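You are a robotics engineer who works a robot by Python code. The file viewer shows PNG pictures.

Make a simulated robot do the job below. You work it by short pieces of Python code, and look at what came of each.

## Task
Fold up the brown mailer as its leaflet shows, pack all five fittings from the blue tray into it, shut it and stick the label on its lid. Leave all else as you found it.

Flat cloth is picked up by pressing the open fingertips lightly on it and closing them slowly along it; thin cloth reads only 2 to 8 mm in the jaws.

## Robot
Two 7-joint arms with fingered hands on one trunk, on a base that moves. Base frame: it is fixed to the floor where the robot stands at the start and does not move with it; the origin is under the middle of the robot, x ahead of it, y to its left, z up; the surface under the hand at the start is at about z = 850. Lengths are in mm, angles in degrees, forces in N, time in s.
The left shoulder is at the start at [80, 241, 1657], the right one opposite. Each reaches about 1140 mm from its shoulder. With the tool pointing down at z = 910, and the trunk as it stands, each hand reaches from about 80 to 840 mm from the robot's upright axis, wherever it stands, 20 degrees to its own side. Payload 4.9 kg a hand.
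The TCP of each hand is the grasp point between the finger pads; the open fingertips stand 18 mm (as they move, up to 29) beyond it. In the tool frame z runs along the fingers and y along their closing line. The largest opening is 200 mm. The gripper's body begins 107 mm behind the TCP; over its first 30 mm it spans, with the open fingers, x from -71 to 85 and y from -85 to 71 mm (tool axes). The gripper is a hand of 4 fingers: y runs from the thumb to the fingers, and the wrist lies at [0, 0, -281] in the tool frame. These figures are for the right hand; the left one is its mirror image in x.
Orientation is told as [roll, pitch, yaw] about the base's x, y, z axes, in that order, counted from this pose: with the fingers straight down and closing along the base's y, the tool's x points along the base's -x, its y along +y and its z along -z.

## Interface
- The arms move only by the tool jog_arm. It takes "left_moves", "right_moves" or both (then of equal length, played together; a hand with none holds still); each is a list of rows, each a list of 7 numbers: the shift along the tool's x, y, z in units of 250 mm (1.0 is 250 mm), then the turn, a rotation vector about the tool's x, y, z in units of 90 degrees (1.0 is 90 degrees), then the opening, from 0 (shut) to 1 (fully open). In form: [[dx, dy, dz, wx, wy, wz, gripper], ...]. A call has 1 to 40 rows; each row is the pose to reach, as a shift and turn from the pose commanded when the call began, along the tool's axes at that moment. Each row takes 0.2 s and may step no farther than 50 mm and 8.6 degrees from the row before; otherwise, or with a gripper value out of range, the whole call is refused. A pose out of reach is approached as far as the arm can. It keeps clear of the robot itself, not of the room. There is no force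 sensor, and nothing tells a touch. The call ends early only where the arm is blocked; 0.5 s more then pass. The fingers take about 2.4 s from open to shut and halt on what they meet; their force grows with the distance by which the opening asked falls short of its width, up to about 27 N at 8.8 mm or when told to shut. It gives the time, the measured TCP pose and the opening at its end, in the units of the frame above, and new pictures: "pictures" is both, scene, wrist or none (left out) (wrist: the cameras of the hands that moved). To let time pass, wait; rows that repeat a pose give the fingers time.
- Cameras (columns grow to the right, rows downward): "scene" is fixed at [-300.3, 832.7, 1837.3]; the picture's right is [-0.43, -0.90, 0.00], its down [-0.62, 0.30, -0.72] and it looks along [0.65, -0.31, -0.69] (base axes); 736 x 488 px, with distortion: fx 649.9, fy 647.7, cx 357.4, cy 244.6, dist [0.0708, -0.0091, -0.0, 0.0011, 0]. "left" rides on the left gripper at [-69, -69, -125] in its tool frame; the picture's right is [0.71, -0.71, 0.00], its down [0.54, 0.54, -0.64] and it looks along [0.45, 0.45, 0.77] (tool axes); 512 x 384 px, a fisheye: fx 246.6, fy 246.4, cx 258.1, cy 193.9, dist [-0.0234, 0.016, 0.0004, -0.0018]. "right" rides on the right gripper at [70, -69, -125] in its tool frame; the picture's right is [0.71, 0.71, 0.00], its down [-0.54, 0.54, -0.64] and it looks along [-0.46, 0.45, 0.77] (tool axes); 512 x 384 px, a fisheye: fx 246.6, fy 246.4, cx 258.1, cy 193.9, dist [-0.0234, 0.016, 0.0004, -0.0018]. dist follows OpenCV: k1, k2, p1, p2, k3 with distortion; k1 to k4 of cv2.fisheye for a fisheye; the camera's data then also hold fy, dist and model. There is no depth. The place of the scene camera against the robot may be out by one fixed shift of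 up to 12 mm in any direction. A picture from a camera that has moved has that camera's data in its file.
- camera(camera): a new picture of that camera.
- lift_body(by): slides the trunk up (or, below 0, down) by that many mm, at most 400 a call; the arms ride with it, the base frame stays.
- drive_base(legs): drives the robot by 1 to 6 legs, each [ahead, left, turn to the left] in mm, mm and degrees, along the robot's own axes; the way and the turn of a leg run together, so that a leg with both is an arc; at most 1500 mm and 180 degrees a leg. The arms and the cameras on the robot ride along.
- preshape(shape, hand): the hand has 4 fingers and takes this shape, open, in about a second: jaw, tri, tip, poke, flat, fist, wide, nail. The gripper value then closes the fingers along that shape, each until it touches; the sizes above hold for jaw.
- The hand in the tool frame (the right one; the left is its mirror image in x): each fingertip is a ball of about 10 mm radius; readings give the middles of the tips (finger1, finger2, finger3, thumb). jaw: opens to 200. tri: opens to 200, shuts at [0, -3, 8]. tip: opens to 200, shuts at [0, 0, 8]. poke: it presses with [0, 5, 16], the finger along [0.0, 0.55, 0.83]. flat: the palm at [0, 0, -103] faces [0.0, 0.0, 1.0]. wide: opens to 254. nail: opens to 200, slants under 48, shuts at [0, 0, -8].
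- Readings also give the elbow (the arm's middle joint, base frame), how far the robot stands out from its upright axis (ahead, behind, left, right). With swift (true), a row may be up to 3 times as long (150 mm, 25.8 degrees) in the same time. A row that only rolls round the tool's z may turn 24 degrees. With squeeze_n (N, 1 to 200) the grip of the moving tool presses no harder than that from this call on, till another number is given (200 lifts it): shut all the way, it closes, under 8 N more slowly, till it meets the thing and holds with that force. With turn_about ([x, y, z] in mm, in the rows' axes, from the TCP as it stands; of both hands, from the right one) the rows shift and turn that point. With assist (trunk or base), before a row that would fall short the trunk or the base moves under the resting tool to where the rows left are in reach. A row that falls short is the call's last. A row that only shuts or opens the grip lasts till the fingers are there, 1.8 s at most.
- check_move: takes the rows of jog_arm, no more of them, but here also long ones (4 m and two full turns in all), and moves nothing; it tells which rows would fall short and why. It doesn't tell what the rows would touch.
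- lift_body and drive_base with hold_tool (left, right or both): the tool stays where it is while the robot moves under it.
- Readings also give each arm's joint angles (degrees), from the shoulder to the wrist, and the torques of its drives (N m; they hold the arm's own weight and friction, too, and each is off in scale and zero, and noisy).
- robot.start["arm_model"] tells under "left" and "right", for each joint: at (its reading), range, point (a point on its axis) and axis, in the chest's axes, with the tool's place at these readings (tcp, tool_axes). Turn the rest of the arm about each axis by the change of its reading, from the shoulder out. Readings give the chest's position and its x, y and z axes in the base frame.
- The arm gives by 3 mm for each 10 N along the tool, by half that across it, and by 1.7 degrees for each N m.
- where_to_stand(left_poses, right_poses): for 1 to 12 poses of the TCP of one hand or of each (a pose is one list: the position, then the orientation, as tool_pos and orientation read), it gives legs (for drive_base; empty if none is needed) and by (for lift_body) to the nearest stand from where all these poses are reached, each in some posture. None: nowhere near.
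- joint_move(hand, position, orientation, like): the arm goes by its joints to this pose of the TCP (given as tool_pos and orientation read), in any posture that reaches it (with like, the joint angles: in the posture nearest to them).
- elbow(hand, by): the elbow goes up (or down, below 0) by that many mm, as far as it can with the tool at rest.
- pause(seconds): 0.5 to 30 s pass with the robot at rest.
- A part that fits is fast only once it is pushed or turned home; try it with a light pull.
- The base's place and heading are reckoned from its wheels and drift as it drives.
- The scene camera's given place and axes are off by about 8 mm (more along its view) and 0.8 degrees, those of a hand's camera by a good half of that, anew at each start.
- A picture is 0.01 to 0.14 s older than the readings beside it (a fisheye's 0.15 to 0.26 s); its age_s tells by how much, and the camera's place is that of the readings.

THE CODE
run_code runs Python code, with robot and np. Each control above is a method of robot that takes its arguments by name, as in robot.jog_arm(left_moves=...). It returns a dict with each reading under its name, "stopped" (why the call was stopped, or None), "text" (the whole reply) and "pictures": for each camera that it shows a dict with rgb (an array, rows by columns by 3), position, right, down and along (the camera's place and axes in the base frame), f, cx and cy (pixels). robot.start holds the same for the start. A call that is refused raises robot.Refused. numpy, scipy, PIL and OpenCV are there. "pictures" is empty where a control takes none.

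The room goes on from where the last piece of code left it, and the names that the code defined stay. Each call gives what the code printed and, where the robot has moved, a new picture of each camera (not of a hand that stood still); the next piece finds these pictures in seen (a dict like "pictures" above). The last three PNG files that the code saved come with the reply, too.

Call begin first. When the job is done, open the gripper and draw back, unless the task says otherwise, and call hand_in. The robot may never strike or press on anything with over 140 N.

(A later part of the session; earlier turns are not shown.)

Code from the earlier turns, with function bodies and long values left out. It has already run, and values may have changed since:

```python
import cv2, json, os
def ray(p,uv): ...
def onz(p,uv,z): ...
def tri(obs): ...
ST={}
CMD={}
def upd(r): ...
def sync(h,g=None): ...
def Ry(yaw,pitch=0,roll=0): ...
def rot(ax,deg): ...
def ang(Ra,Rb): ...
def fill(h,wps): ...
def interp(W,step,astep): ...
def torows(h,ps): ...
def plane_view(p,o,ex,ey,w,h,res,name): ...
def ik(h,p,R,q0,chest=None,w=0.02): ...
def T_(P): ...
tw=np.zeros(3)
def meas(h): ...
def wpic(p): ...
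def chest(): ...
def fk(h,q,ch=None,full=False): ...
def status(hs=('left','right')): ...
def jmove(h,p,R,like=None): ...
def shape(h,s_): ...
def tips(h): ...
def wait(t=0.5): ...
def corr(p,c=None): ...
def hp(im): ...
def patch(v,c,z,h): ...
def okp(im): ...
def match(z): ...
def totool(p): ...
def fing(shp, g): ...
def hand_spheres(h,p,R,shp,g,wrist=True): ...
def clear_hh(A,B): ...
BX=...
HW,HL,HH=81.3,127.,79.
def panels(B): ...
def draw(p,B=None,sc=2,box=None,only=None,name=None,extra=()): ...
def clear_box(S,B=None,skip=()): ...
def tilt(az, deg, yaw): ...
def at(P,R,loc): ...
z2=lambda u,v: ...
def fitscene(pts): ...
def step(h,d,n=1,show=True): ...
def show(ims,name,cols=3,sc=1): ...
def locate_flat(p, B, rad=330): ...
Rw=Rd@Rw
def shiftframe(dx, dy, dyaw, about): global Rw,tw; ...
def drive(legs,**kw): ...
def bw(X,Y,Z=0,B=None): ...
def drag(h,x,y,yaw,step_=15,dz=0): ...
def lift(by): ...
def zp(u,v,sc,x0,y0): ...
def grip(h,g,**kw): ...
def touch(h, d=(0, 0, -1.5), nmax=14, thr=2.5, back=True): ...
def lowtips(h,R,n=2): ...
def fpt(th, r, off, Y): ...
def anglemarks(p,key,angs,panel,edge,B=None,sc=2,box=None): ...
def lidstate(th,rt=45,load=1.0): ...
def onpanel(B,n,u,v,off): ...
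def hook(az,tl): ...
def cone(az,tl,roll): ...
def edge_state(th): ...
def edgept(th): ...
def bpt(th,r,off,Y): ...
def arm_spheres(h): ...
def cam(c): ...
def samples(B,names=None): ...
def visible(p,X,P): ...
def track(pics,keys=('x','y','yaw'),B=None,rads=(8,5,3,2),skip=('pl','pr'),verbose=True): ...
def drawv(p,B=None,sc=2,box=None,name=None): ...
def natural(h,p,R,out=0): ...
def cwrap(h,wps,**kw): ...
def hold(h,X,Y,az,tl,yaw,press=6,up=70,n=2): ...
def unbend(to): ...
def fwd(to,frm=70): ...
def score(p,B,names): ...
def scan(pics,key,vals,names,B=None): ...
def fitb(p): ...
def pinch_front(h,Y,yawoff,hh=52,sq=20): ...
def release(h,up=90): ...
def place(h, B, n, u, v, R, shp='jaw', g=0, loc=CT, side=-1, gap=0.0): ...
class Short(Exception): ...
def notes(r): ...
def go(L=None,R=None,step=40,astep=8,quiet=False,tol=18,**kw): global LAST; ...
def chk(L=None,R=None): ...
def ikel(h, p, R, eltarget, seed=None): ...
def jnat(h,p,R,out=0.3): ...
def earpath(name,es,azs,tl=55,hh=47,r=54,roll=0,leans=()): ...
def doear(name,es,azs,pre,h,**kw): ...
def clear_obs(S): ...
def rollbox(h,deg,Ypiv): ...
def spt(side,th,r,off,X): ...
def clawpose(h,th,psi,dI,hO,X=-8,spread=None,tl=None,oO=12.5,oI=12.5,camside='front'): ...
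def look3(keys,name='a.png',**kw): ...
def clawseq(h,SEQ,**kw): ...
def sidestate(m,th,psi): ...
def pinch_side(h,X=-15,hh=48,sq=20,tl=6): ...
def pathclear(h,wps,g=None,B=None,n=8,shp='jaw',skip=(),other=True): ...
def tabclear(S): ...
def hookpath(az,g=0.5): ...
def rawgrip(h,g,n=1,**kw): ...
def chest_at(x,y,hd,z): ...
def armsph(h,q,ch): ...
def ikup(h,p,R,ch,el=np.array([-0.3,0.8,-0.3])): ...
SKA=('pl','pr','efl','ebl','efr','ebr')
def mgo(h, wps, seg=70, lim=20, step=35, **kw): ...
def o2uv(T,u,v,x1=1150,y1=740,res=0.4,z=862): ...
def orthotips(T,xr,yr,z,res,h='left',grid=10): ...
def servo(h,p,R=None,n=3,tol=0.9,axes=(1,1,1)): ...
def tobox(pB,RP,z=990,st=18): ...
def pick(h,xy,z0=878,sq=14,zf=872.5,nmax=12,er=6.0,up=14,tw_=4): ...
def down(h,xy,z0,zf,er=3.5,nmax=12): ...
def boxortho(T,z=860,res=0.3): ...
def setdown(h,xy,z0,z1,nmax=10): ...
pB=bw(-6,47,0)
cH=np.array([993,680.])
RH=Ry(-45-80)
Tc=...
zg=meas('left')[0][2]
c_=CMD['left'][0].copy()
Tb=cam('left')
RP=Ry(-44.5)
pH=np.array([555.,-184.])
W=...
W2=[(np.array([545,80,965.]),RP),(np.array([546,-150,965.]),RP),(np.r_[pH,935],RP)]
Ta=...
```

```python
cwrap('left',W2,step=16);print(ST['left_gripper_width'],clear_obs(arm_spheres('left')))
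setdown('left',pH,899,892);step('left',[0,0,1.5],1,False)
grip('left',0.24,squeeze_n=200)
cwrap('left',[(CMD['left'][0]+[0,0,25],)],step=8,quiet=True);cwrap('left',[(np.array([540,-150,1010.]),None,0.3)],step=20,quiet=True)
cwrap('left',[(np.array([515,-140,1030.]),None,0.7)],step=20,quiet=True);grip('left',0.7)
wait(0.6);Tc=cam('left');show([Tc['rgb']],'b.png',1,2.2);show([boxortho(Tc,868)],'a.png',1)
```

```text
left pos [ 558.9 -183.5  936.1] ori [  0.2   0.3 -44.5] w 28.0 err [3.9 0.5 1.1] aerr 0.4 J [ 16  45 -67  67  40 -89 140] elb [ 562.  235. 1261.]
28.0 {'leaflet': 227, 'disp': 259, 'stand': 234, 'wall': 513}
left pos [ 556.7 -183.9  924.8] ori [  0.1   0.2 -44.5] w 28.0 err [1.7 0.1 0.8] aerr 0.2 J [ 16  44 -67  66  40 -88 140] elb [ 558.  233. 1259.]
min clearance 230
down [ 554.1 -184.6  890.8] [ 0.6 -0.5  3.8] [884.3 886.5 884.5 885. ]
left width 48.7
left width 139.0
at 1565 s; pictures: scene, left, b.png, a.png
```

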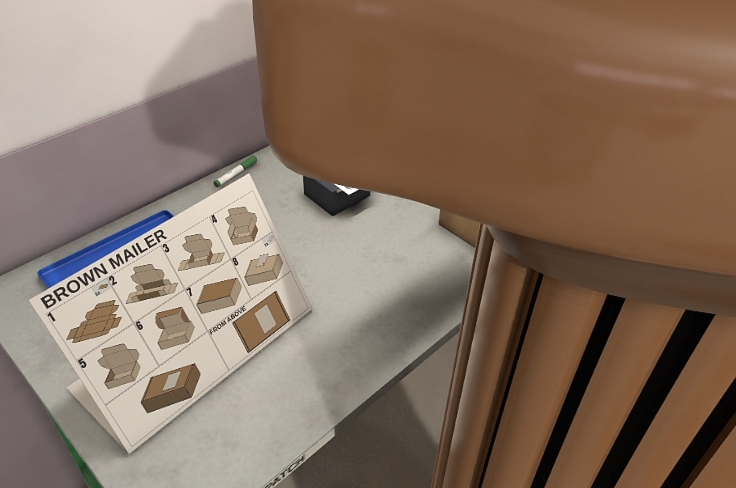

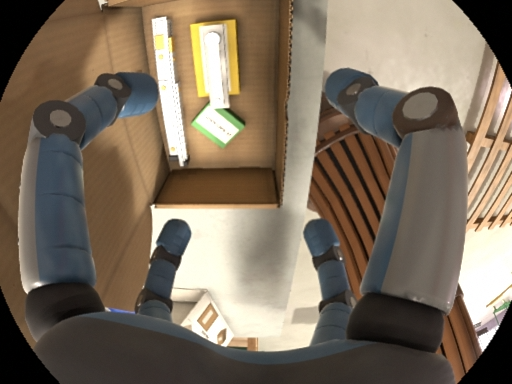

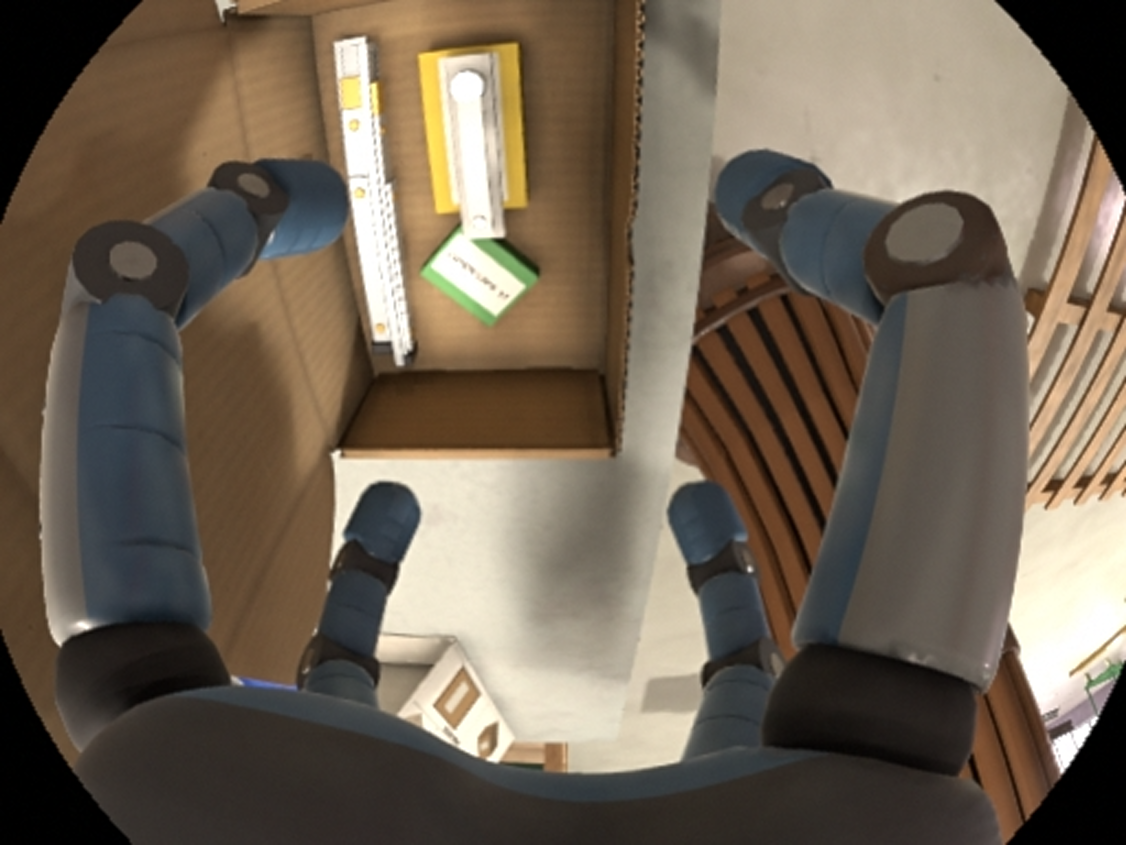

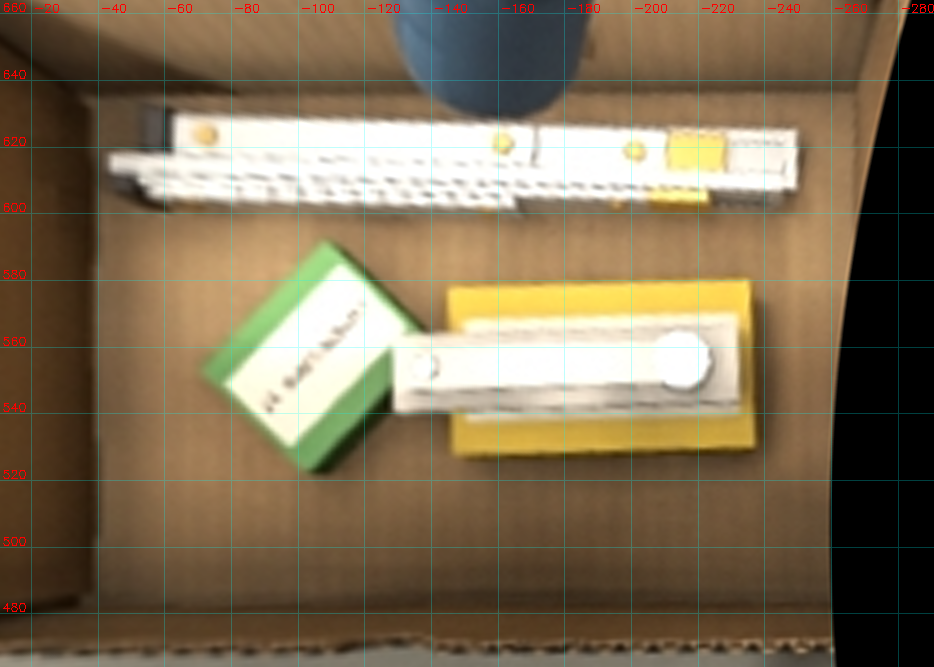

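```python
W=[(np.array([500,-60,1080.]),Ry(-60),0.2),(np.array([560,190,1100.]),Ry(-100),0.2)]
pathclear('left',W)
if chk(L=W): mgo('left',W,seg=120)
lift(150);status()
drive([[-25,-45,0],[0,0,53]])
x_,y_,hd_=ST['robot x, y, heading'];b_=Rw@np.array([x_,y_,0])+tw;hd=hd_+np.degrees(np.arctan2(Rw[1,0],Rw[0,0]))
d_=rot([0,0,1],-hd)@(np.array([10,-150,0])-b_);print(d_,hd);status()
print({h:clear_obs(arm_spheres(h)) for h in CMD})
```

```text
[ 500.  -60. 1080.] {} other 261 zmin 1018 obs 270
[ 560.  190. 1100.] {} other 276 zmin 1064 obs 223
every row is in reach
left pos [ 562.5  190.1 1103.1] ori [ -0.1   0.  -99.9] w 40.0 err [2.5 0.1 3.1] aerr 0.1 J [  76   67 -110  136   60  -93  107] elb [ 714.  578. 1381.]
min clearance 145
left pos [ 562.1  190.4 1251.6] ori [ -0.1   0.1 -99.8] w 40.0 err [0. 0. 0.] aerr 0.0 J [  75   68 -110  136   60  -93  107] elb [ 716.  579. 1536.]
right pos [  78.1 -118.3 1205.9] ori [ -0.1  -0.1 -97.9] w 68.8 err [0. 0. 0.] aerr 0.0 J [  89   60 -118  138   50  -95    9] elb [-337.  -94. 1477.]
None
base [ 34. 366.   0.] -0.5
[ -18.9978051  -516.32972787    0.        ] -0.5
left pos [ 472.2  634.4 1252.9] ori [ -0.    0.1 -47.4] w 40.0 err [0. 0. 0.] aerr 0.0 J [  75   68 -110  136   60  -93  107] elb [ 258.  994. 1533.]
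right pos [ 422.1   63.5 1206.8] ori [ -0.1  -0.  -45.5] w 68.8 err [0. 0. 0.] aerr 0.0 J [  89   60 -118  138   50  -95    9] elb [ 150. -252. 1476.]
{'left': {'leaflet': 293, 'disp': 648, 'stand': 314, 'wall': 599}, 'right': {'leaflet': 412, 'disp': 431, 'stand': 414, 'wall': 680}}
at 1577 s; pictures: scene, right, left
```

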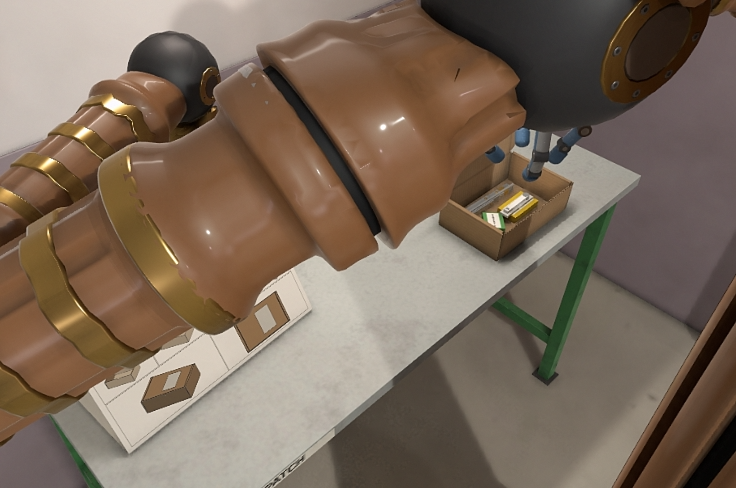

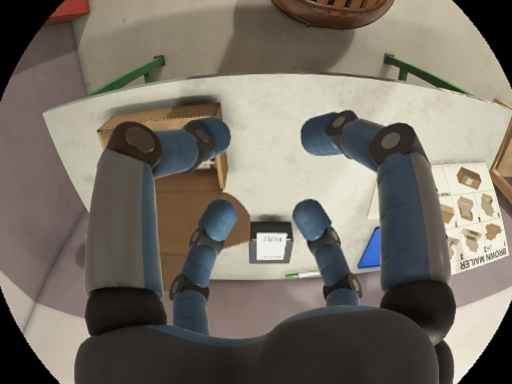

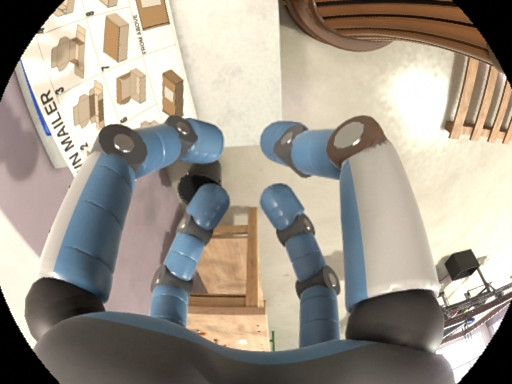

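```python
drive([[float(d_[0]),float(d_[1]),0.5]])
status()
print(chest()[0])
pl_,pr_,sc=cam('left'),cam('right'),cam('scene')
Bw=dict(BX);track([pl_,pr_],['x','y','yaw'],B=Bw,rads=(10,8,5,3,2),skip=SKA)
show([drawv(pl_,Bw,1.6),drawv(pr_,Bw,1.6)],'a.png',2)
```

```text
None
base [  15. -150.    0.] 0.9
left pos [ 447.8  128.9 1252.7] ori [ -0.1   0.2 -46.1] w 40.0 err [0. 0. 0.] aerr 0.0 J [  75   68 -110  136   60  -93  107] elb [ 227.  481. 1530.]
right pos [ 410.2 -443.7 1206.4] ori [ -0.1  -0.1 -44.1] w 68.8 err [0. 0. 0.] aerr 0.0 J [  89   60 -118  138   50  -95    9] elb [ 145. -764. 1476.]
[  18.38179595 -147.1027278  1715.8       ]
{'x': 565.3, 'y': -143.2, 'yaw': 1.2} n 213 med 0.45
at 1581 s; pictures: scene, right, left, a.png
```

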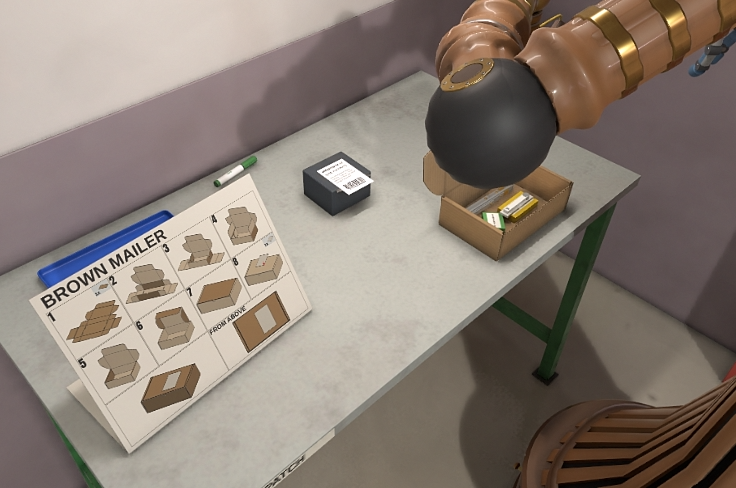

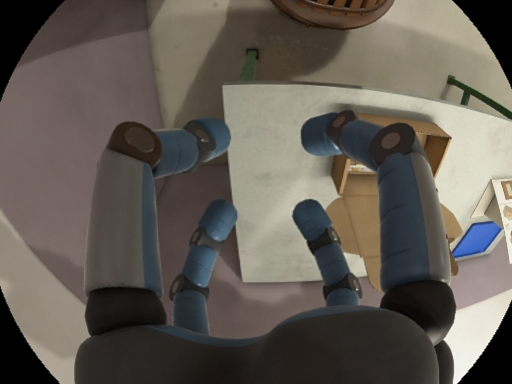

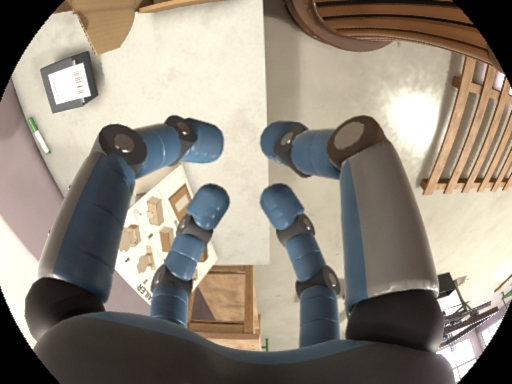

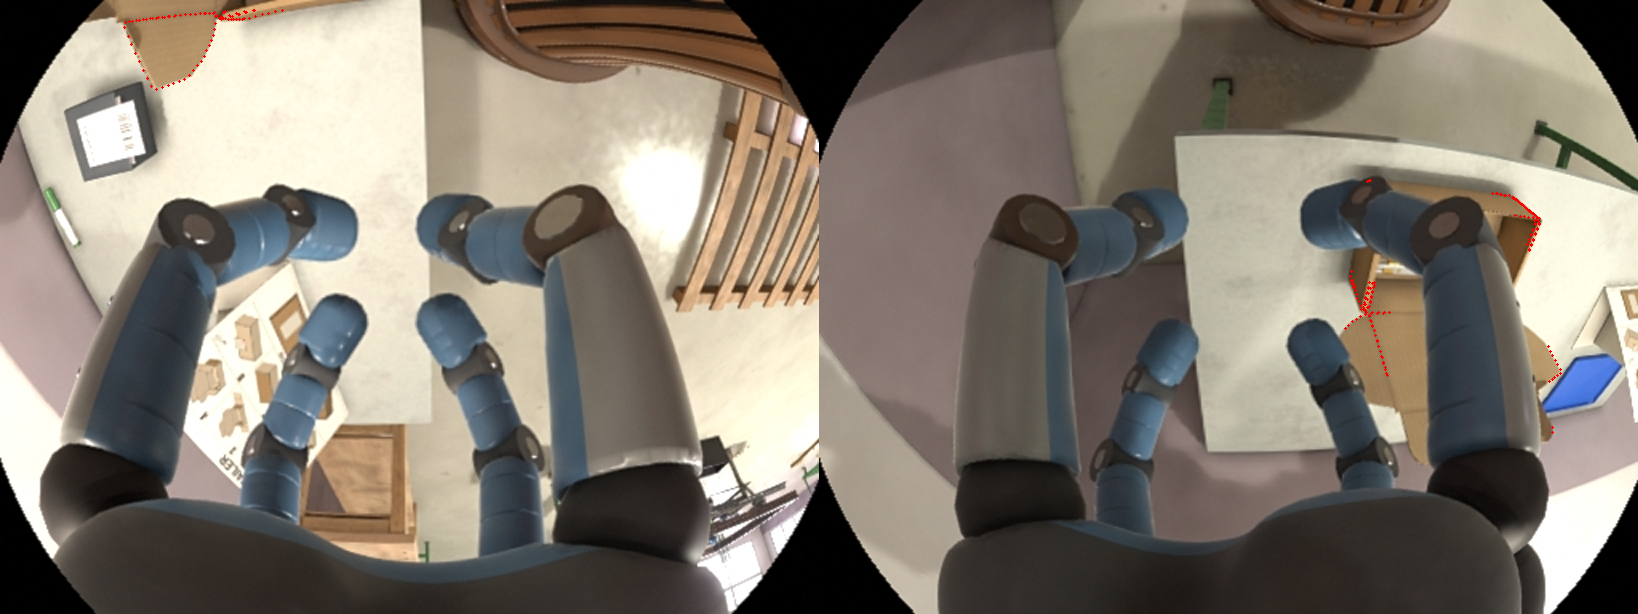

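```python
lift(-115)
RLh=tilt(90,45,-45);RRp=tilt(-90,72,-135)
go(L=[(np.array([480,110,1070.]),Ry(-45),0.0)],R=[(np.array([480,-470,1070.]),Ry(-70),0.2)],quiet=True)
jnat('left',np.array([500,70,1030.]),RLh)
jnat('right',np.array([520,-420,1030.]),RRp)
grip('left',0.0);grip('right',0.2);wait(0.6)
pl_,pr_,sc=cam('left'),cam('right'),cam('scene')
Bw=dict(BX,x=565,y=-144,yaw=1.2);track([pl_,pr_],['x','y','yaw'],B=Bw,rads=(8,5,3,2),skip=SKA);track([pl_,pr_],['x','y','yaw','lid','b','dl','dr','t','f'],B=Bw,rads=(3,2),skip=SKA)
Bs=dict(Bw,x=561,y=-148,yaw=0);track([sc],['x','y','yaw'],B=Bs,rads=(3,2),skip=SKA)
show([drawv(pl_,Bw,1.2),drawv(pr_,Bw,1.2),cv2.resize(drawv(sc,Bs,4,box=(380,55,640,250)),(614,461))],'a.png',3)
```

```text
like [-77.7 -24.4  79.2 106.3  69.5 -94.9  54.9] 0.0 [  87.  277. 1190.]
left pos [ 500.3   69.1 1029.5] ori [-35.3 -29.8 -35.2] w 0.2 err [ 0.3 -0.9 -0.5] aerr 0.2 J [-75 -23  78 107  68 -96  54] elb [  85.  267. 1187.]
like [-86.1 -29.2  90.4  80.4 100.4 -95.3  34.7] 0.0 [ 124. -609. 1210.]
right pos [ 519.8 -421.1 1029.2] ori [ -65.2   42.3 -162.8] w 38.3 err [-0.2 -1.1 -0.8] aerr 0.1 J [-84 -29  89  81 101 -95  35] elb [ 120. -610. 1210.]
left width 0.2
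right width 38.3
{'x': 561.5, 'y': -138.1, 'yaw': 4.4} n 319 med 0.55
{'x': 564.3, 'y': -138.3, 'yaw': 4.9, 'lid': -2.5, 'b': 88.5, 'dl': -14.2, 'dr': -7.3, 't': 16.6, 'f': 86.9} n 337 med 0.49
{'x': 553.5, 'y': -141.1, 'yaw': 2.2} n 115 med 0.44
at 1611 s; pictures: scene, right, left, a.png
```

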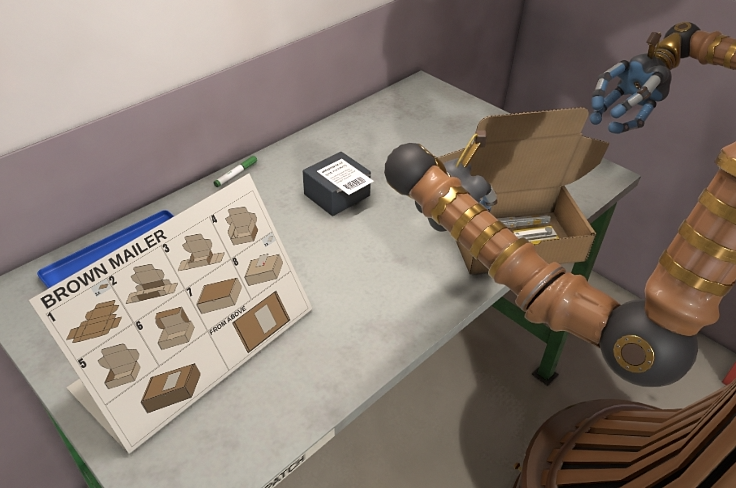

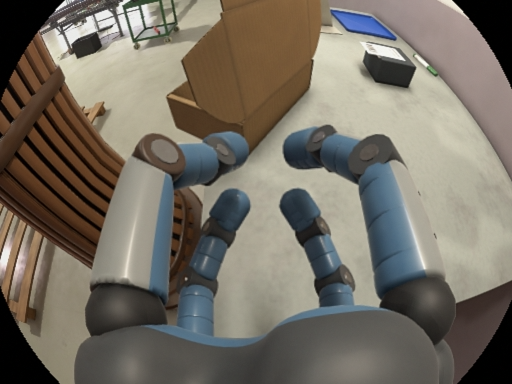

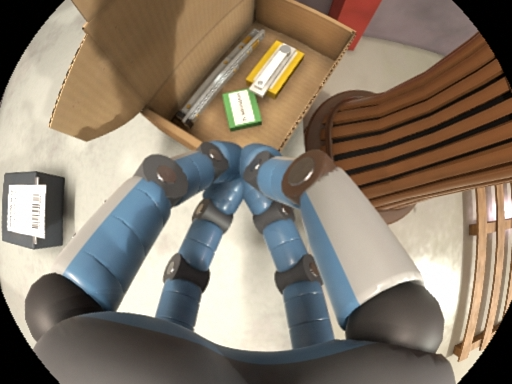

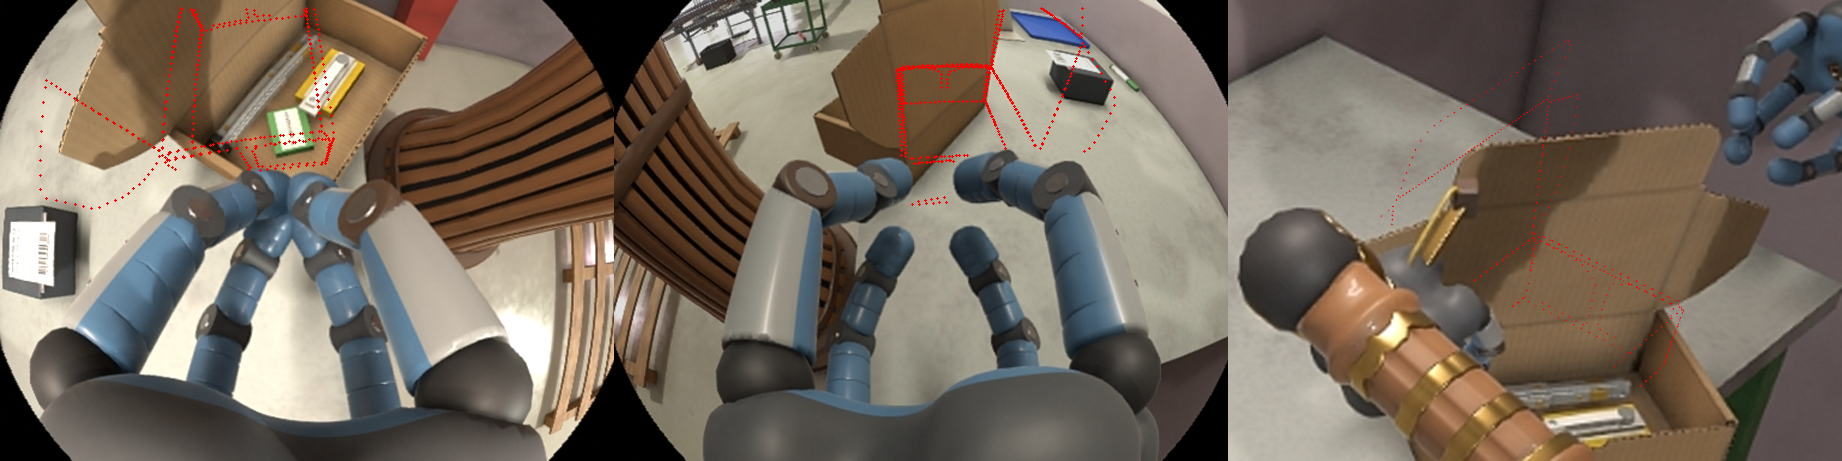

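```python
c1=onz(pl_,(355,33),929);c2=onz(pl_,(142,111),929);c3=onz(sc,(596,231),929);c4=onz(sc,(563,187),929);print(c1.round(),c2.round(),c3.round(),c4.round())
cen=(c1+c2)/2;yw=np.degrees(np.arctan2(*(c2-c1)[[1,0]]))-np.degrees(np.arctan2(254,163));print(cen,yw)
Bw=dict(BX,x=cen[0],y=cen[1],yaw=yw)
track([pl_,pr_],['x','y','yaw'],B=Bw,rads=(12,8,5,3,2),skip=SKA+('t','dl','dr'));track([pl_,pr_],['x','y','yaw','lid','b','dl','dr','t','f'],B=Bw,rads=(8,5,3,2),skip=SKA)
Bs=dict(Bw);track([sc],['x','y','yaw'],B=Bs,rads=(5,3,2),skip=SKA)
show([drawv(pl_,Bw,1.2),drawv(pr_,Bw,1.2),cv2.resize(drawv(sc,Bs,4,box=(400,85,660,280)),(614,461))],'a.png',3)
for X,Y in((-81,127),(-81,-127),(81,127),(81,-127)): print((np.array([Bw['x'],Bw['y'],0])+rot([0,0,1],Bw['yaw'])@[X,Y,0]).round())
```

```text
[ 354. -156.  929.] [630. -33. 929.] [ 353. -169.  929.] [ 483. -246.  929.]
[491.94722944 -94.90155991 929.        ] -33.33290447691415
{'x': 490.9, 'y': -95.1, 'yaw': -32.9} n 441 med 0.55
{'x': 492.3, 'y': -95.6, 'yaw': -33.1, 'lid': -6.4, 'b': 89.9, 'dl': 13.5, 'dr': 6.0, 't': -0.0, 'f': 87.0} n 536 med 0.51
{'x': 486.0, 'y': -99.2, 'yaw': -33.1} n 136 med 0.39
[494.  55.   0.]
[ 355. -158.    0.]
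[629. -33.   0.]
[ 491. -246.    0.]
at 1611 s; pictures: a.png
```

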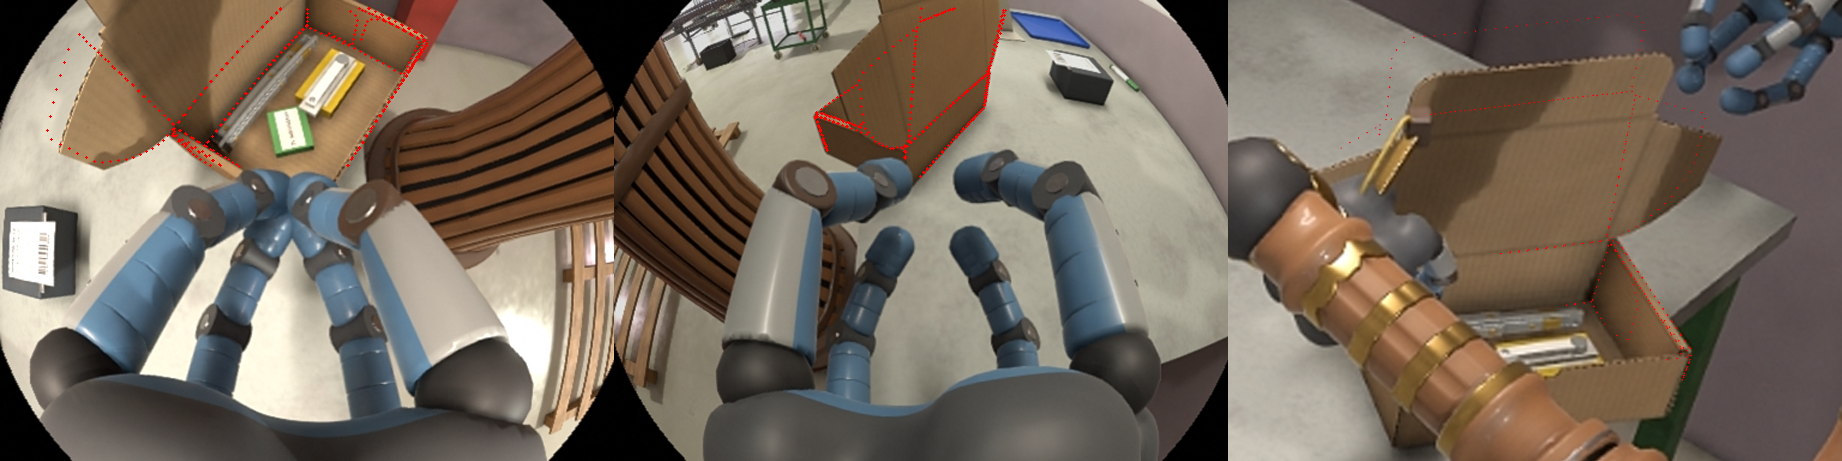

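```python
Bw.update(dl=0,dr=0,t=0,b=88)
print(scan([pl_,pr_,sc],'lid',np.arange(-10,40,1.),['lid','t','dl','dr'],B=Bw))
track([pl_,pr_],['x','y','yaw','lid','dl','dr','t','f','b'],B=Bw,rads=(5,3,2),skip=SKA)
Bs=dict(Bw);track([sc],['x','y','yaw'],B=Bs,rads=(5,3,2),skip=SKA)
show([drawv(pl_,Bw,1.2),drawv(pr_,Bw,1.2),cv2.resize(drawv(sc,Bs,4,box=(400,85,660,280)),(614,461))],'a.png',3)
BX.update(Bw)
for X,tl in((-25,12),(-28,18),(-32,22)):
    R=tilt(180+BX['yaw'],tl,-135+BX['yaw']);p=at(bw(X,HL-4,52),R,[0,0,8]);print(X,tl,p.round(),clear_box(hand_spheres('left',p,R,'jaw',0.3)),clear_box(hand_spheres('left',p,R,'jaw',0.06)))
print(clear_box(arm_spheres('left')),clear_box(arm_spheres('right')))
```

```text
12.0
{'x': 492.3, 'y': -95.5, 'yaw': -33.0, 'lid': 7.5, 'dl': -0.0, 'dr': 7.5, 't': 17.7, 'f': 87.0, 'b': 90.6} n 598 med 0.46
{'x': 487.3, 'y': -100.0, 'yaw': -33.0} n 208 med 0.26
-25 12 [537.  22. 911.] {'f': -4.6, 'sl': 11.1, 'il': 12.3, 'efl': 13.5, 'ebl': 13.5, 'pl': 18.8} {'sl': -5.8, 'il': -4.6, 'efl': -3.5, 'pl': 5.5, 'ebl': 7.5, 'f': 7.6}
-28 18 [534.  24. 911.] {'f': -11.3, 'sl': 11.0, 'il': 12.3, 'efl': 13.5, 'ebl': 14.0, 'pl': 17.5} {'sl': -5.9, 'il': -4.6, 'efl': -3.5, 'f': -0.7, 'pl': 5.0, 'ebl': 11.0}
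-32 22 [530.  27. 911.] {'f': -12.0, 'sl': 11.0, 'il': 12.3, 'efl': 13.5, 'ebl': 15.4, 'pl': 16.8} {'f': -7.3, 'sl': -5.9, 'il': -4.6, 'efl': -3.5, 'pl': 4.7, 'ebl': 15.4}
{} {}
at 1611 s; pictures: a.png
```

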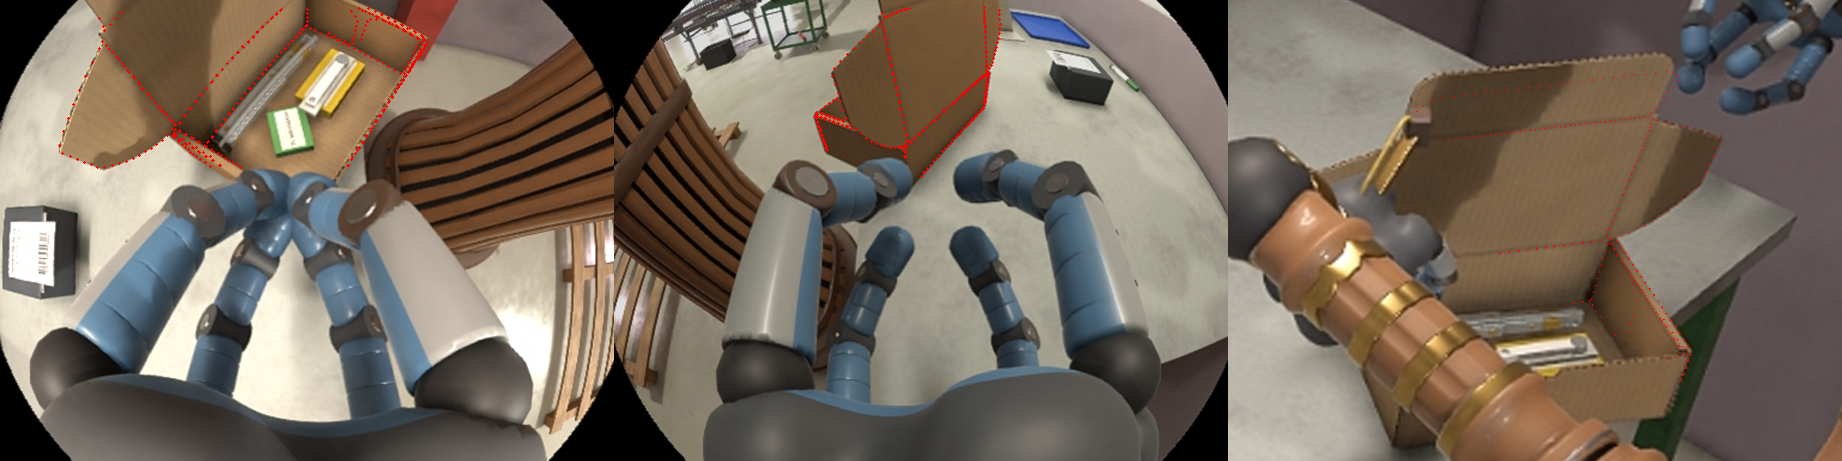

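```python
PS={}
for h,sy,yw in(('left',1,-135),('right',-1,-45)):
    R=tilt(180+BX['yaw'],11,yw+BX['yaw']);p=at(bw(-12,sy*(HL-4),54),R,[0,0,8]);PS[h]=(p,R)
    print(h,p.round(),clear_box(hand_spheres(h,p,R,'jaw',0.26)))
WL=[(np.array([490,80,1020.]),tilt(120,20,-100),0.26),(PS['left'][0]+[-10,10,75],PS['left'][1],0.26),(PS['left'][0],PS['left'][1],0.26)]
WR=[(np.array([420,-400,1030.]),tilt(-110,35,-110),0.26),(np.array([370,-300,1010.]),PS['right'][1],0.26),(PS['right'][0]+[-10,5,75],PS['right'][1],0.26),(PS['right'][0],PS['right'][1],0.26)]
pathclear('left',WL);pathclear('right',WR);chk(L=WL);chk(R=WR)
```

```text
left [548.  15. 913.] {'sl': 8.2, 'f': 9.6, 'il': 9.6, 'efl': 10.7, 'ebl': 10.7, 'pl': 16.0}
right [ 414. -191.  913.] {'sr': 8.3, 'ir': 9.5, 'f': 9.6, 'efr': 11.6, 'ebr': 13.5, 'pr': 16.1}
[ 490.   80. 1020.] {} other 412 zmin 993 obs 262
[538.  25. 988.] {'t': 14.3} other 343 zmin 966 obs 217
[548.  15. 913.] {'t': 16.4, 'pl': 11.3, 'il': 8.8, 'sl': 8.2, 'efl': 10.7, 'ebl': 10.7, 'f': 9.6} other 341 zmin 891 obs 180
[ 420. -400. 1030.] {} other 410 zmin 988 obs 522
[ 370. -300. 1010.] {'dr': -6.0} other 295 zmin 987 obs 493
[ 404. -186.  988.] {'dr': -4.1, 'lid': 18.3, 't': 11.3} other 178 zmin 966 obs 395
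[ 414. -191.  913.] {'t': 13.9, 'pr': 10.9, 'ir': 9.4, 'sr': 8.3, 'efr': 11.6, 'ebr': 13.5, 'f': 9.6} other 172 zmin 891 obs 374
every row is in reach
every row is in reach
at 1611 s; pictures: scene
```

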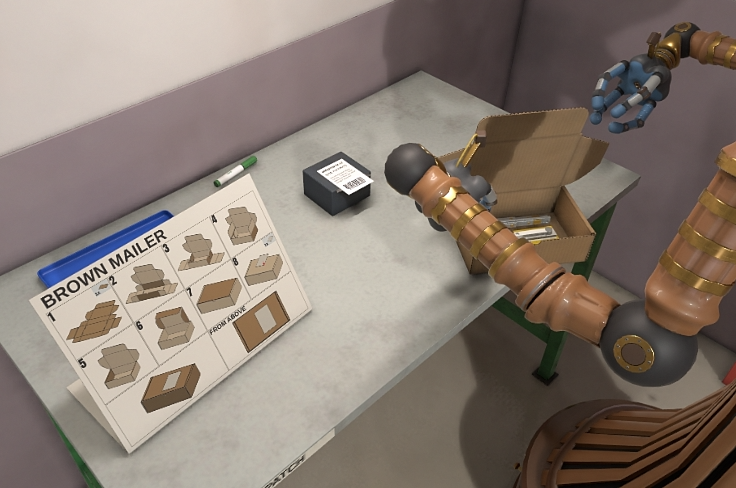

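```python
WR=[(np.array([420,-420,1030.]),tilt(-110,35,-110),0.26),(np.array([335,-370,1020.]),tilt(-140,12,-90),0.26),(np.array([335,-230,1000.]),PS['right'][1],0.26),(PS['right'][0]+[-18,12,72],PS['right'][1],0.26),(PS['right'][0]+[-4,2,40],PS['right'][1],0.26),(PS['right'][0],PS['right'][1],0.26)]
WL=[(np.array([490,80,1020.]),tilt(120,20,-100),0.26),(PS['left'][0]+[-18,12,72],PS['left'][1],0.26),(PS['left'][0]+[-4,2,40],PS['left'][1],0.26),(PS['left'][0],PS['left'][1],0.26)]
pathclear('right',WR);pathclear('left',WL)
if chk(R=WR) and chk(L=WL):
    mgo('left',WL[:2],step=25);grip('left',0.26)
    mgo('right',WR[:4],step=25);grip('right',0.26);wait(0.5)
    pl_,pr_,sc=cam('left'),cam('right'),cam('scene');track([pl_,pr_],['x','y','yaw'],rads=(4,3,2),skip=SKA)
    show([drawv(pl_,sc=1.6),drawv(pr_,sc=1.6)],'a.png',2)
```

```text
[ 420. -420. 1030.] {} other 430 zmin 988 obs 524
[ 335. -370. 1020.] {} other 376 zmin 993 obs 568
[ 335. -230. 1000.] {} other 244 zmin 977 obs 477
[ 396. -179.  985.] {'t': 21.6} other 173 zmin 963 obs 398
[ 410. -189.  953.] {'t': 20.0, 'pr': 12.5, 'sr': 11.4, 'ir': 12.1, 'efr': 15.9, 'dr': 24.6} other 173 zmin 931 obs 383
[ 414. -191.  913.] {'sr': 8.3, 'ir': 9.5, 'pr': 10.8, 'efr': 11.6, 't': 21.7, 'dr': 24.8, 'ebr': 13.4, 'f': 9.6} other 172 zmin 891 obs 374
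[ 490.   80. 1020.] {} other 412 zmin 993 obs 262
[530.  27. 985.] {'t': 21.7} other 345 zmin 963 obs 223
[544.  17. 953.] {'t': 19.8, 'pl': 11.6, 'sl': 10.5, 'il': 13.0, 'efl': 14.3} other 337 zmin 931 obs 197
[548.  15. 913.] {'sl': 7.6, 'pl': 10.1, 'il': 9.6, 'efl': 10.3, 't': 21.5, 'ebl': 10.6, 'f': 9.6} other 338 zmin 891 obs 180
every row is in reach
every row is in reach
left pos [529.6  26.2 983.5] ori [   7.7    7.4 -167.6] w 53.5 err [-0.3 -0.8 -1.9] aerr 0.4 J [-101  -34   67  117   30  -90  -35] elb [ 170.  326. 1223.]
min clearance 221
left width 53.5
right pos [ 395.4 -180.   984.5] ori [  7.7  -7.9 -78.6] w 50.3 err [-0.7 -0.7 -0.9] aerr 0.2 J [ -76  -14   28  123   -4 -109   36] elb [  99. -461. 1160.]
min clearance 398
right width 50.3
{'x': 491.6, 'y': -94.8, 'yaw': -33.1} n 496 med 0.51
at 1630 s; pictures: scene, right, left, a.png
```

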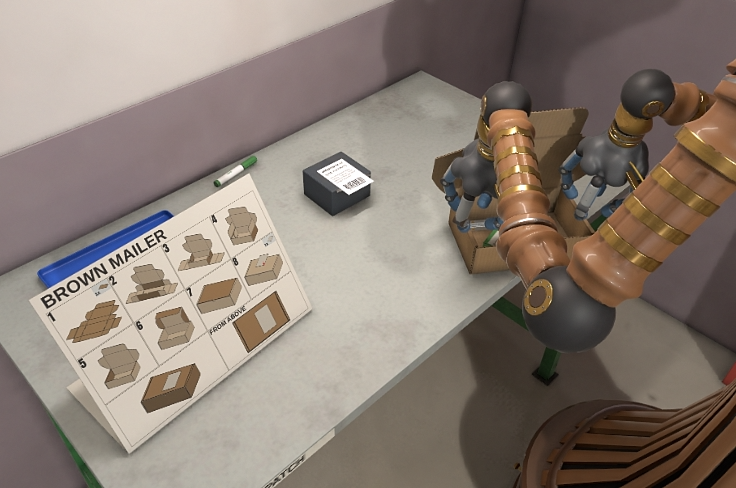

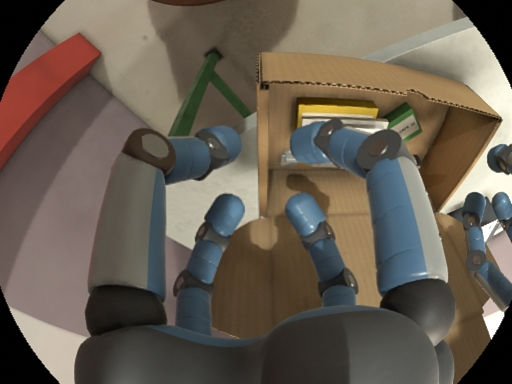

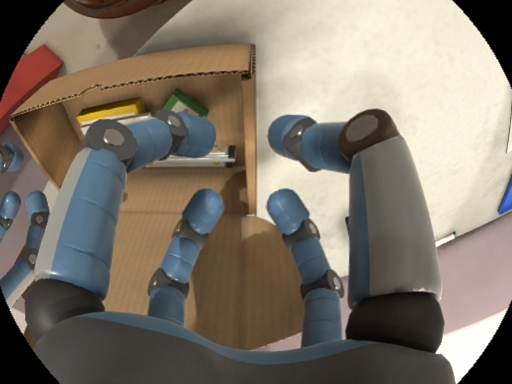

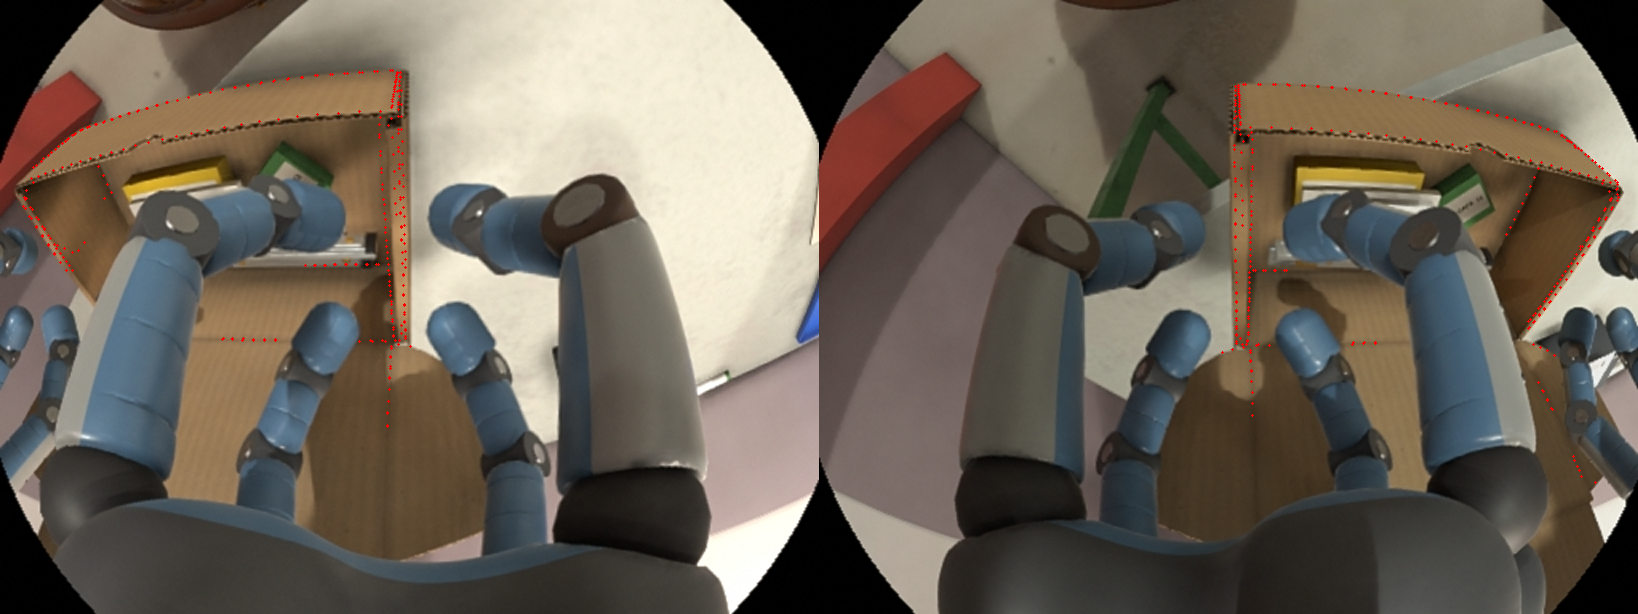

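```python
for h,sy,yw in(('left',1,-135),('right',-1,-45)):
    R=tilt(180+BX['yaw'],11,yw+BX['yaw']);p=at(bw(-12,sy*(HL-3),54),R,[0,0,8]);PS[h]=(p,R)
go(L=[(PS['left'][0]+[-4,2,40],PS['left'][1]),PS['left']],R=[(PS['right'][0]+[-4,2,40],PS['right'][1]),PS['right']],step=15)
grip('left',0.0,squeeze_n=14);grip('right',0.0,squeeze_n=14)
def drag2(x,y,yaw,n=6,step_=12):
    c=np.array([BX['x'],BX['y'],0]);W={}
    for h in CMD:
        p,R,_=CMD[h];W[h]=[]
        for t in np.linspace(0,1,n+1)[1:]:
            Rd=rot([0,0,1],(yaw-BX['yaw'])*t);W[h].append((Rd@(p-c)+c+t*np.array([x-c[0],y-c[1],0]),Rd@R))
    if chk(L=W['left'],R=W['right']):
        go(L=W['left'],R=W['right'],step=step_,astep=3);BX.update(x=x,y=y,yaw=yaw)
drag2(575,-150,0);wait(0.5)
pl_,pr_,sc=cam('left'),cam('right'),cam('scene');track([pl_,pr_],['x','y','yaw'],rads=(4,3,2),skip=SKA)
show([drawv(pl_,sc=1.6),drawv(pr_,sc=1.6)],'a.png',2)
```

```text
left pos [547.7  14.1 912.9] ori [   7.6    7.7 -167.5] w 53.5 err [-0.3 -2.3 -0.5] aerr 0.2 J [-91 -19  66 106  18 -87 -50] elb [ 127.  225. 1174.]
right pos [ 413.  -192.7  912.4] ori [  7.7  -7.8 -78.4] w 50.3 err [ 0.5 -1.4 -1. ] aerr 0.2 J [-76 -16  29 114  -4 -98  36] elb [  98. -479. 1160.]
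left width 21.0
right width 16.8
every row is in reach
left pos [562.4 -27.7 913.5] ori [   7.5    7.8 -134.2] w 21.0 err [ 1.  -1.7  0.1] aerr 0.5 J [-86  -7  64 104   2 -91 -22] elb [ 128.  131. 1152.]
right pos [ 561.6 -273.3  912.5] ori [  7.6  -7.5 -45.6] w 16.8 err [ 0.1  0.7 -0.9] aerr 0.4 J [-77  -7  56 105   2 -91 -23] elb [ 122. -425. 1153.]
{'x': 575.0, 'y': -148.7, 'yaw': -0.1} n 330 med 0.5
at 1644 s; pictures: scene, right, left, a.png
```

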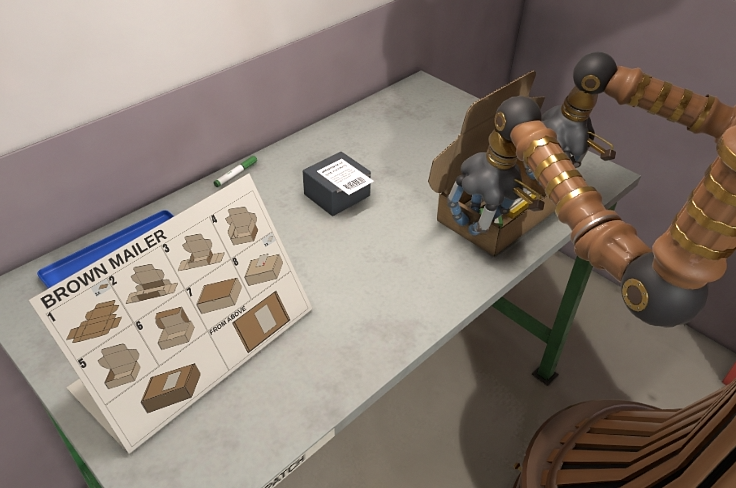

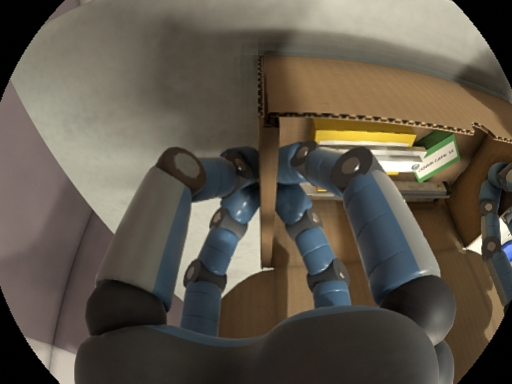

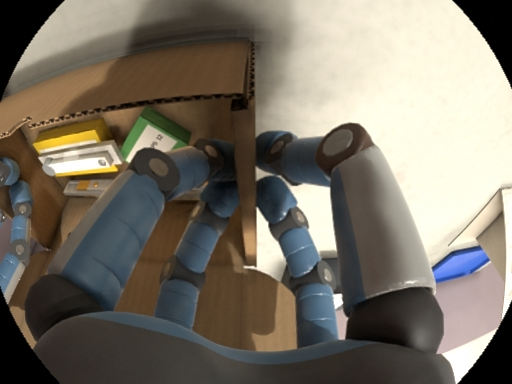

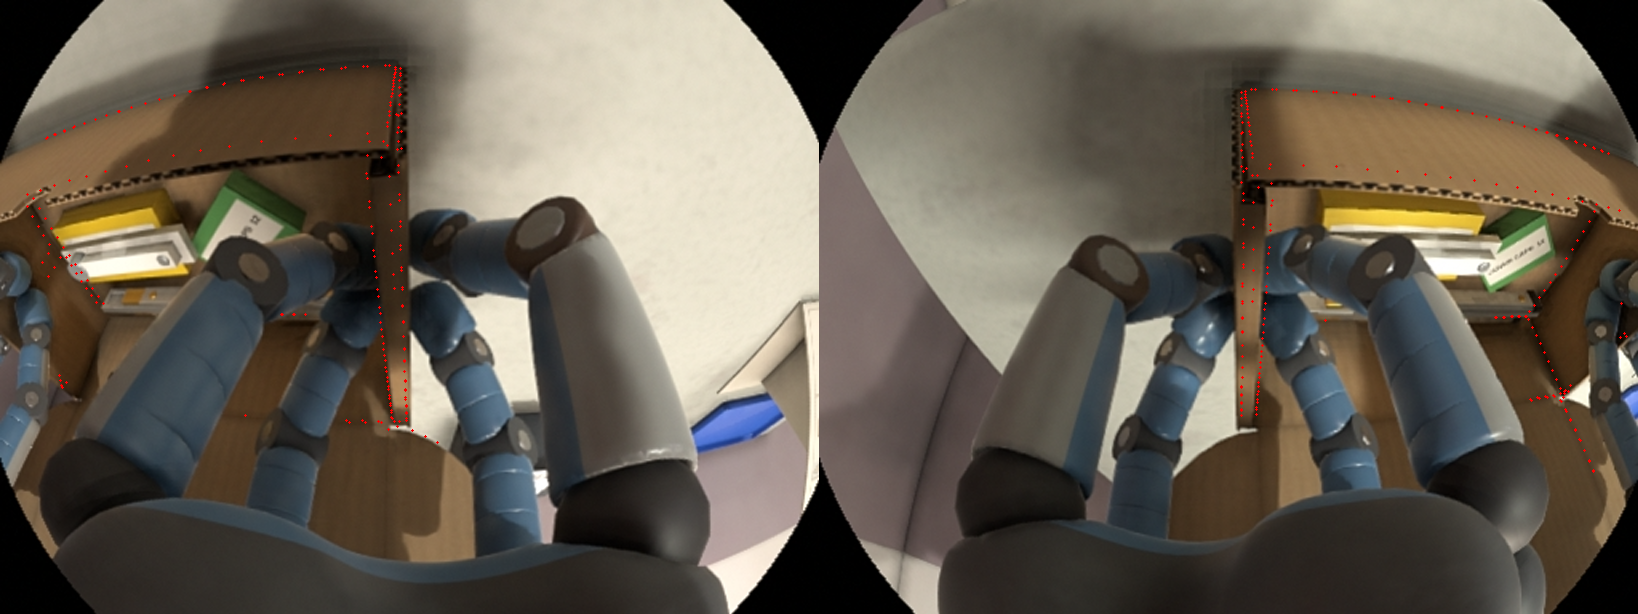

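```python
go(L=[(None,None,0.26)],R=[(None,None,0.26)],quiet=True,squeeze_n=200);grip('left',0.26);grip('right',0.26)
go(L=[(CMD['left'][0]+[-5,0,40],),(CMD['left'][0]+[-30,15,80],)],R=[(CMD['right'][0]+[-5,0,40],),(CMD['right'][0]+[-30,-15,80],)],step=20,quiet=True);wait(0.5)
pl_,pr_,sc=cam('left'),cam('right'),cam('scene');track([pl_,pr_],['x','y','yaw','f','b','lid','dl','dr','t'],rads=(5,3,2),skip=SKA)
Bs=dict(BX);track([sc],['x','y','yaw'],B=Bs,rads=(5,3,2),skip=SKA)
show([drawv(pl_,sc=1.6),drawv(pr_,sc=1.6)],'a.png',2)
def dustpose(m,phi,lam,u=62,w=47,g=0.2,tl=78,gap=0.):
    h='left' if m=='l' else 'right';sy=1 if m=='l' else -1;B=dict(BX,lid=lam,**{'d'+m:phi});n='d'+m
    R=tilt(90*sy+BX['yaw'],tl,(-45 if m=='l' else -135)+BX['yaw']);r=10+100*g;sx=1 if h=='right' else -1
    tp=np.array([[sx*r,0,8],[0,r,8],[-sx*r,0,8],[0,-r,8]]);tw_=tp@R.T;back=np.argsort(-tw_[:,0])[:2];lo=back[np.argmin(tw_[back,2])]
    Rp,t=panels(B)[n][1];p=at(onpanel(B,n,u,sy*w,-12),R,tp[lo])
    off=((tw_[back]+p-t)@Rp)[:,2].max();p=p+Rp[:,2]*(-12-gap-off)
    return p,R,g,B
def rimpose(h,X=-45,tl=45):
    sy=1 if h=='left' else -1;R=tilt(90*sy+BX['yaw'],tl,(-45 if h=='left' else -135)+BX['yaw']);sx=1 if h=='right' else -1
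    tp=np.array([[sx*10,0,9],[0,10,9],[-sx*10,0,9],[0,-10,9]]);i=np.argsort((tp@R.T)[:,2])[:2]
    return at(bw(X,sy*(HL-3),78.5+2.5+11),R,tp[i].mean(0)),R
pH_,RH_=rimpose('left');HOLD=hand_spheres('left',pH_,RH_,'jaw',0);print(pH_,clear_box(HOLD))
l0=BX['lid']
for phi,dl_ in((BX['dr'],0),(20,10),(40,12),(60,9),(80,4),(95,0),(110,-4),(125,-8)):
    p,R,g,B=dustpose('r',phi,l0+dl_);S=hand_spheres('right',p,R,'jaw',g)
    print(round(phi),p.round(),clear_box(S,B),'hh',round(clear_hh(S,HOLD)),'holder',{k:v for k,v in clear_box(HOLD,B).items() if k in('lid','t','dl')},'zmin',round((S[:,2]-S[:,3]).min()))
```

```text
left width 53.2
right width 52.8
{'x': 573.1, 'y': -146.7, 'yaw': -0.1, 'f': 89.7, 'b': 88.1, 'lid': 9.7, 'dl': 1.4, 'dr': 11.7, 't': 17.7} n 550 med 0.45
{'x': 572.0, 'y': -153.3, 'yaw': -1.1} n 261 med 0.39
[528.34181767 -21.1865751  954.86396103] {'pl': 1.7, 'sl': 4.6, 'il': 4.9, 'efl': 8.6, 'f': 21.1}
12 [ 629. -317. 1014.] {'dr': -0.5} hh 269 holder {} zmin 964
20 [ 612. -316. 1010.] {'dr': -0.5} hh 265 holder {'dl': 23.9} zmin 960
40 [ 594. -312. 1004.] {'dr': -3.2} hh 258 holder {'dl': 20.5} zmin 954
60 [ 585. -303. 1002.] {'dr': -5.2, 'lid': 24.3} hh 248 holder {} zmin 952
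80 [ 581. -295. 1004.] {'dr': -0.5} hh 240 holder {} zmin 954
95 [ 579. -285. 1007.] {'dr': -0.5} hh 231 holder {} zmin 957
110 [ 580. -272. 1011.] {'dr': -0.5} hh 219 holder {} zmin 961
125 [ 586. -257. 1014.] {'dr': -0.5, 'lid': 20.7} hh 205 holder {} zmin 965
at 1649 s; pictures: scene, right, left, a.png
```

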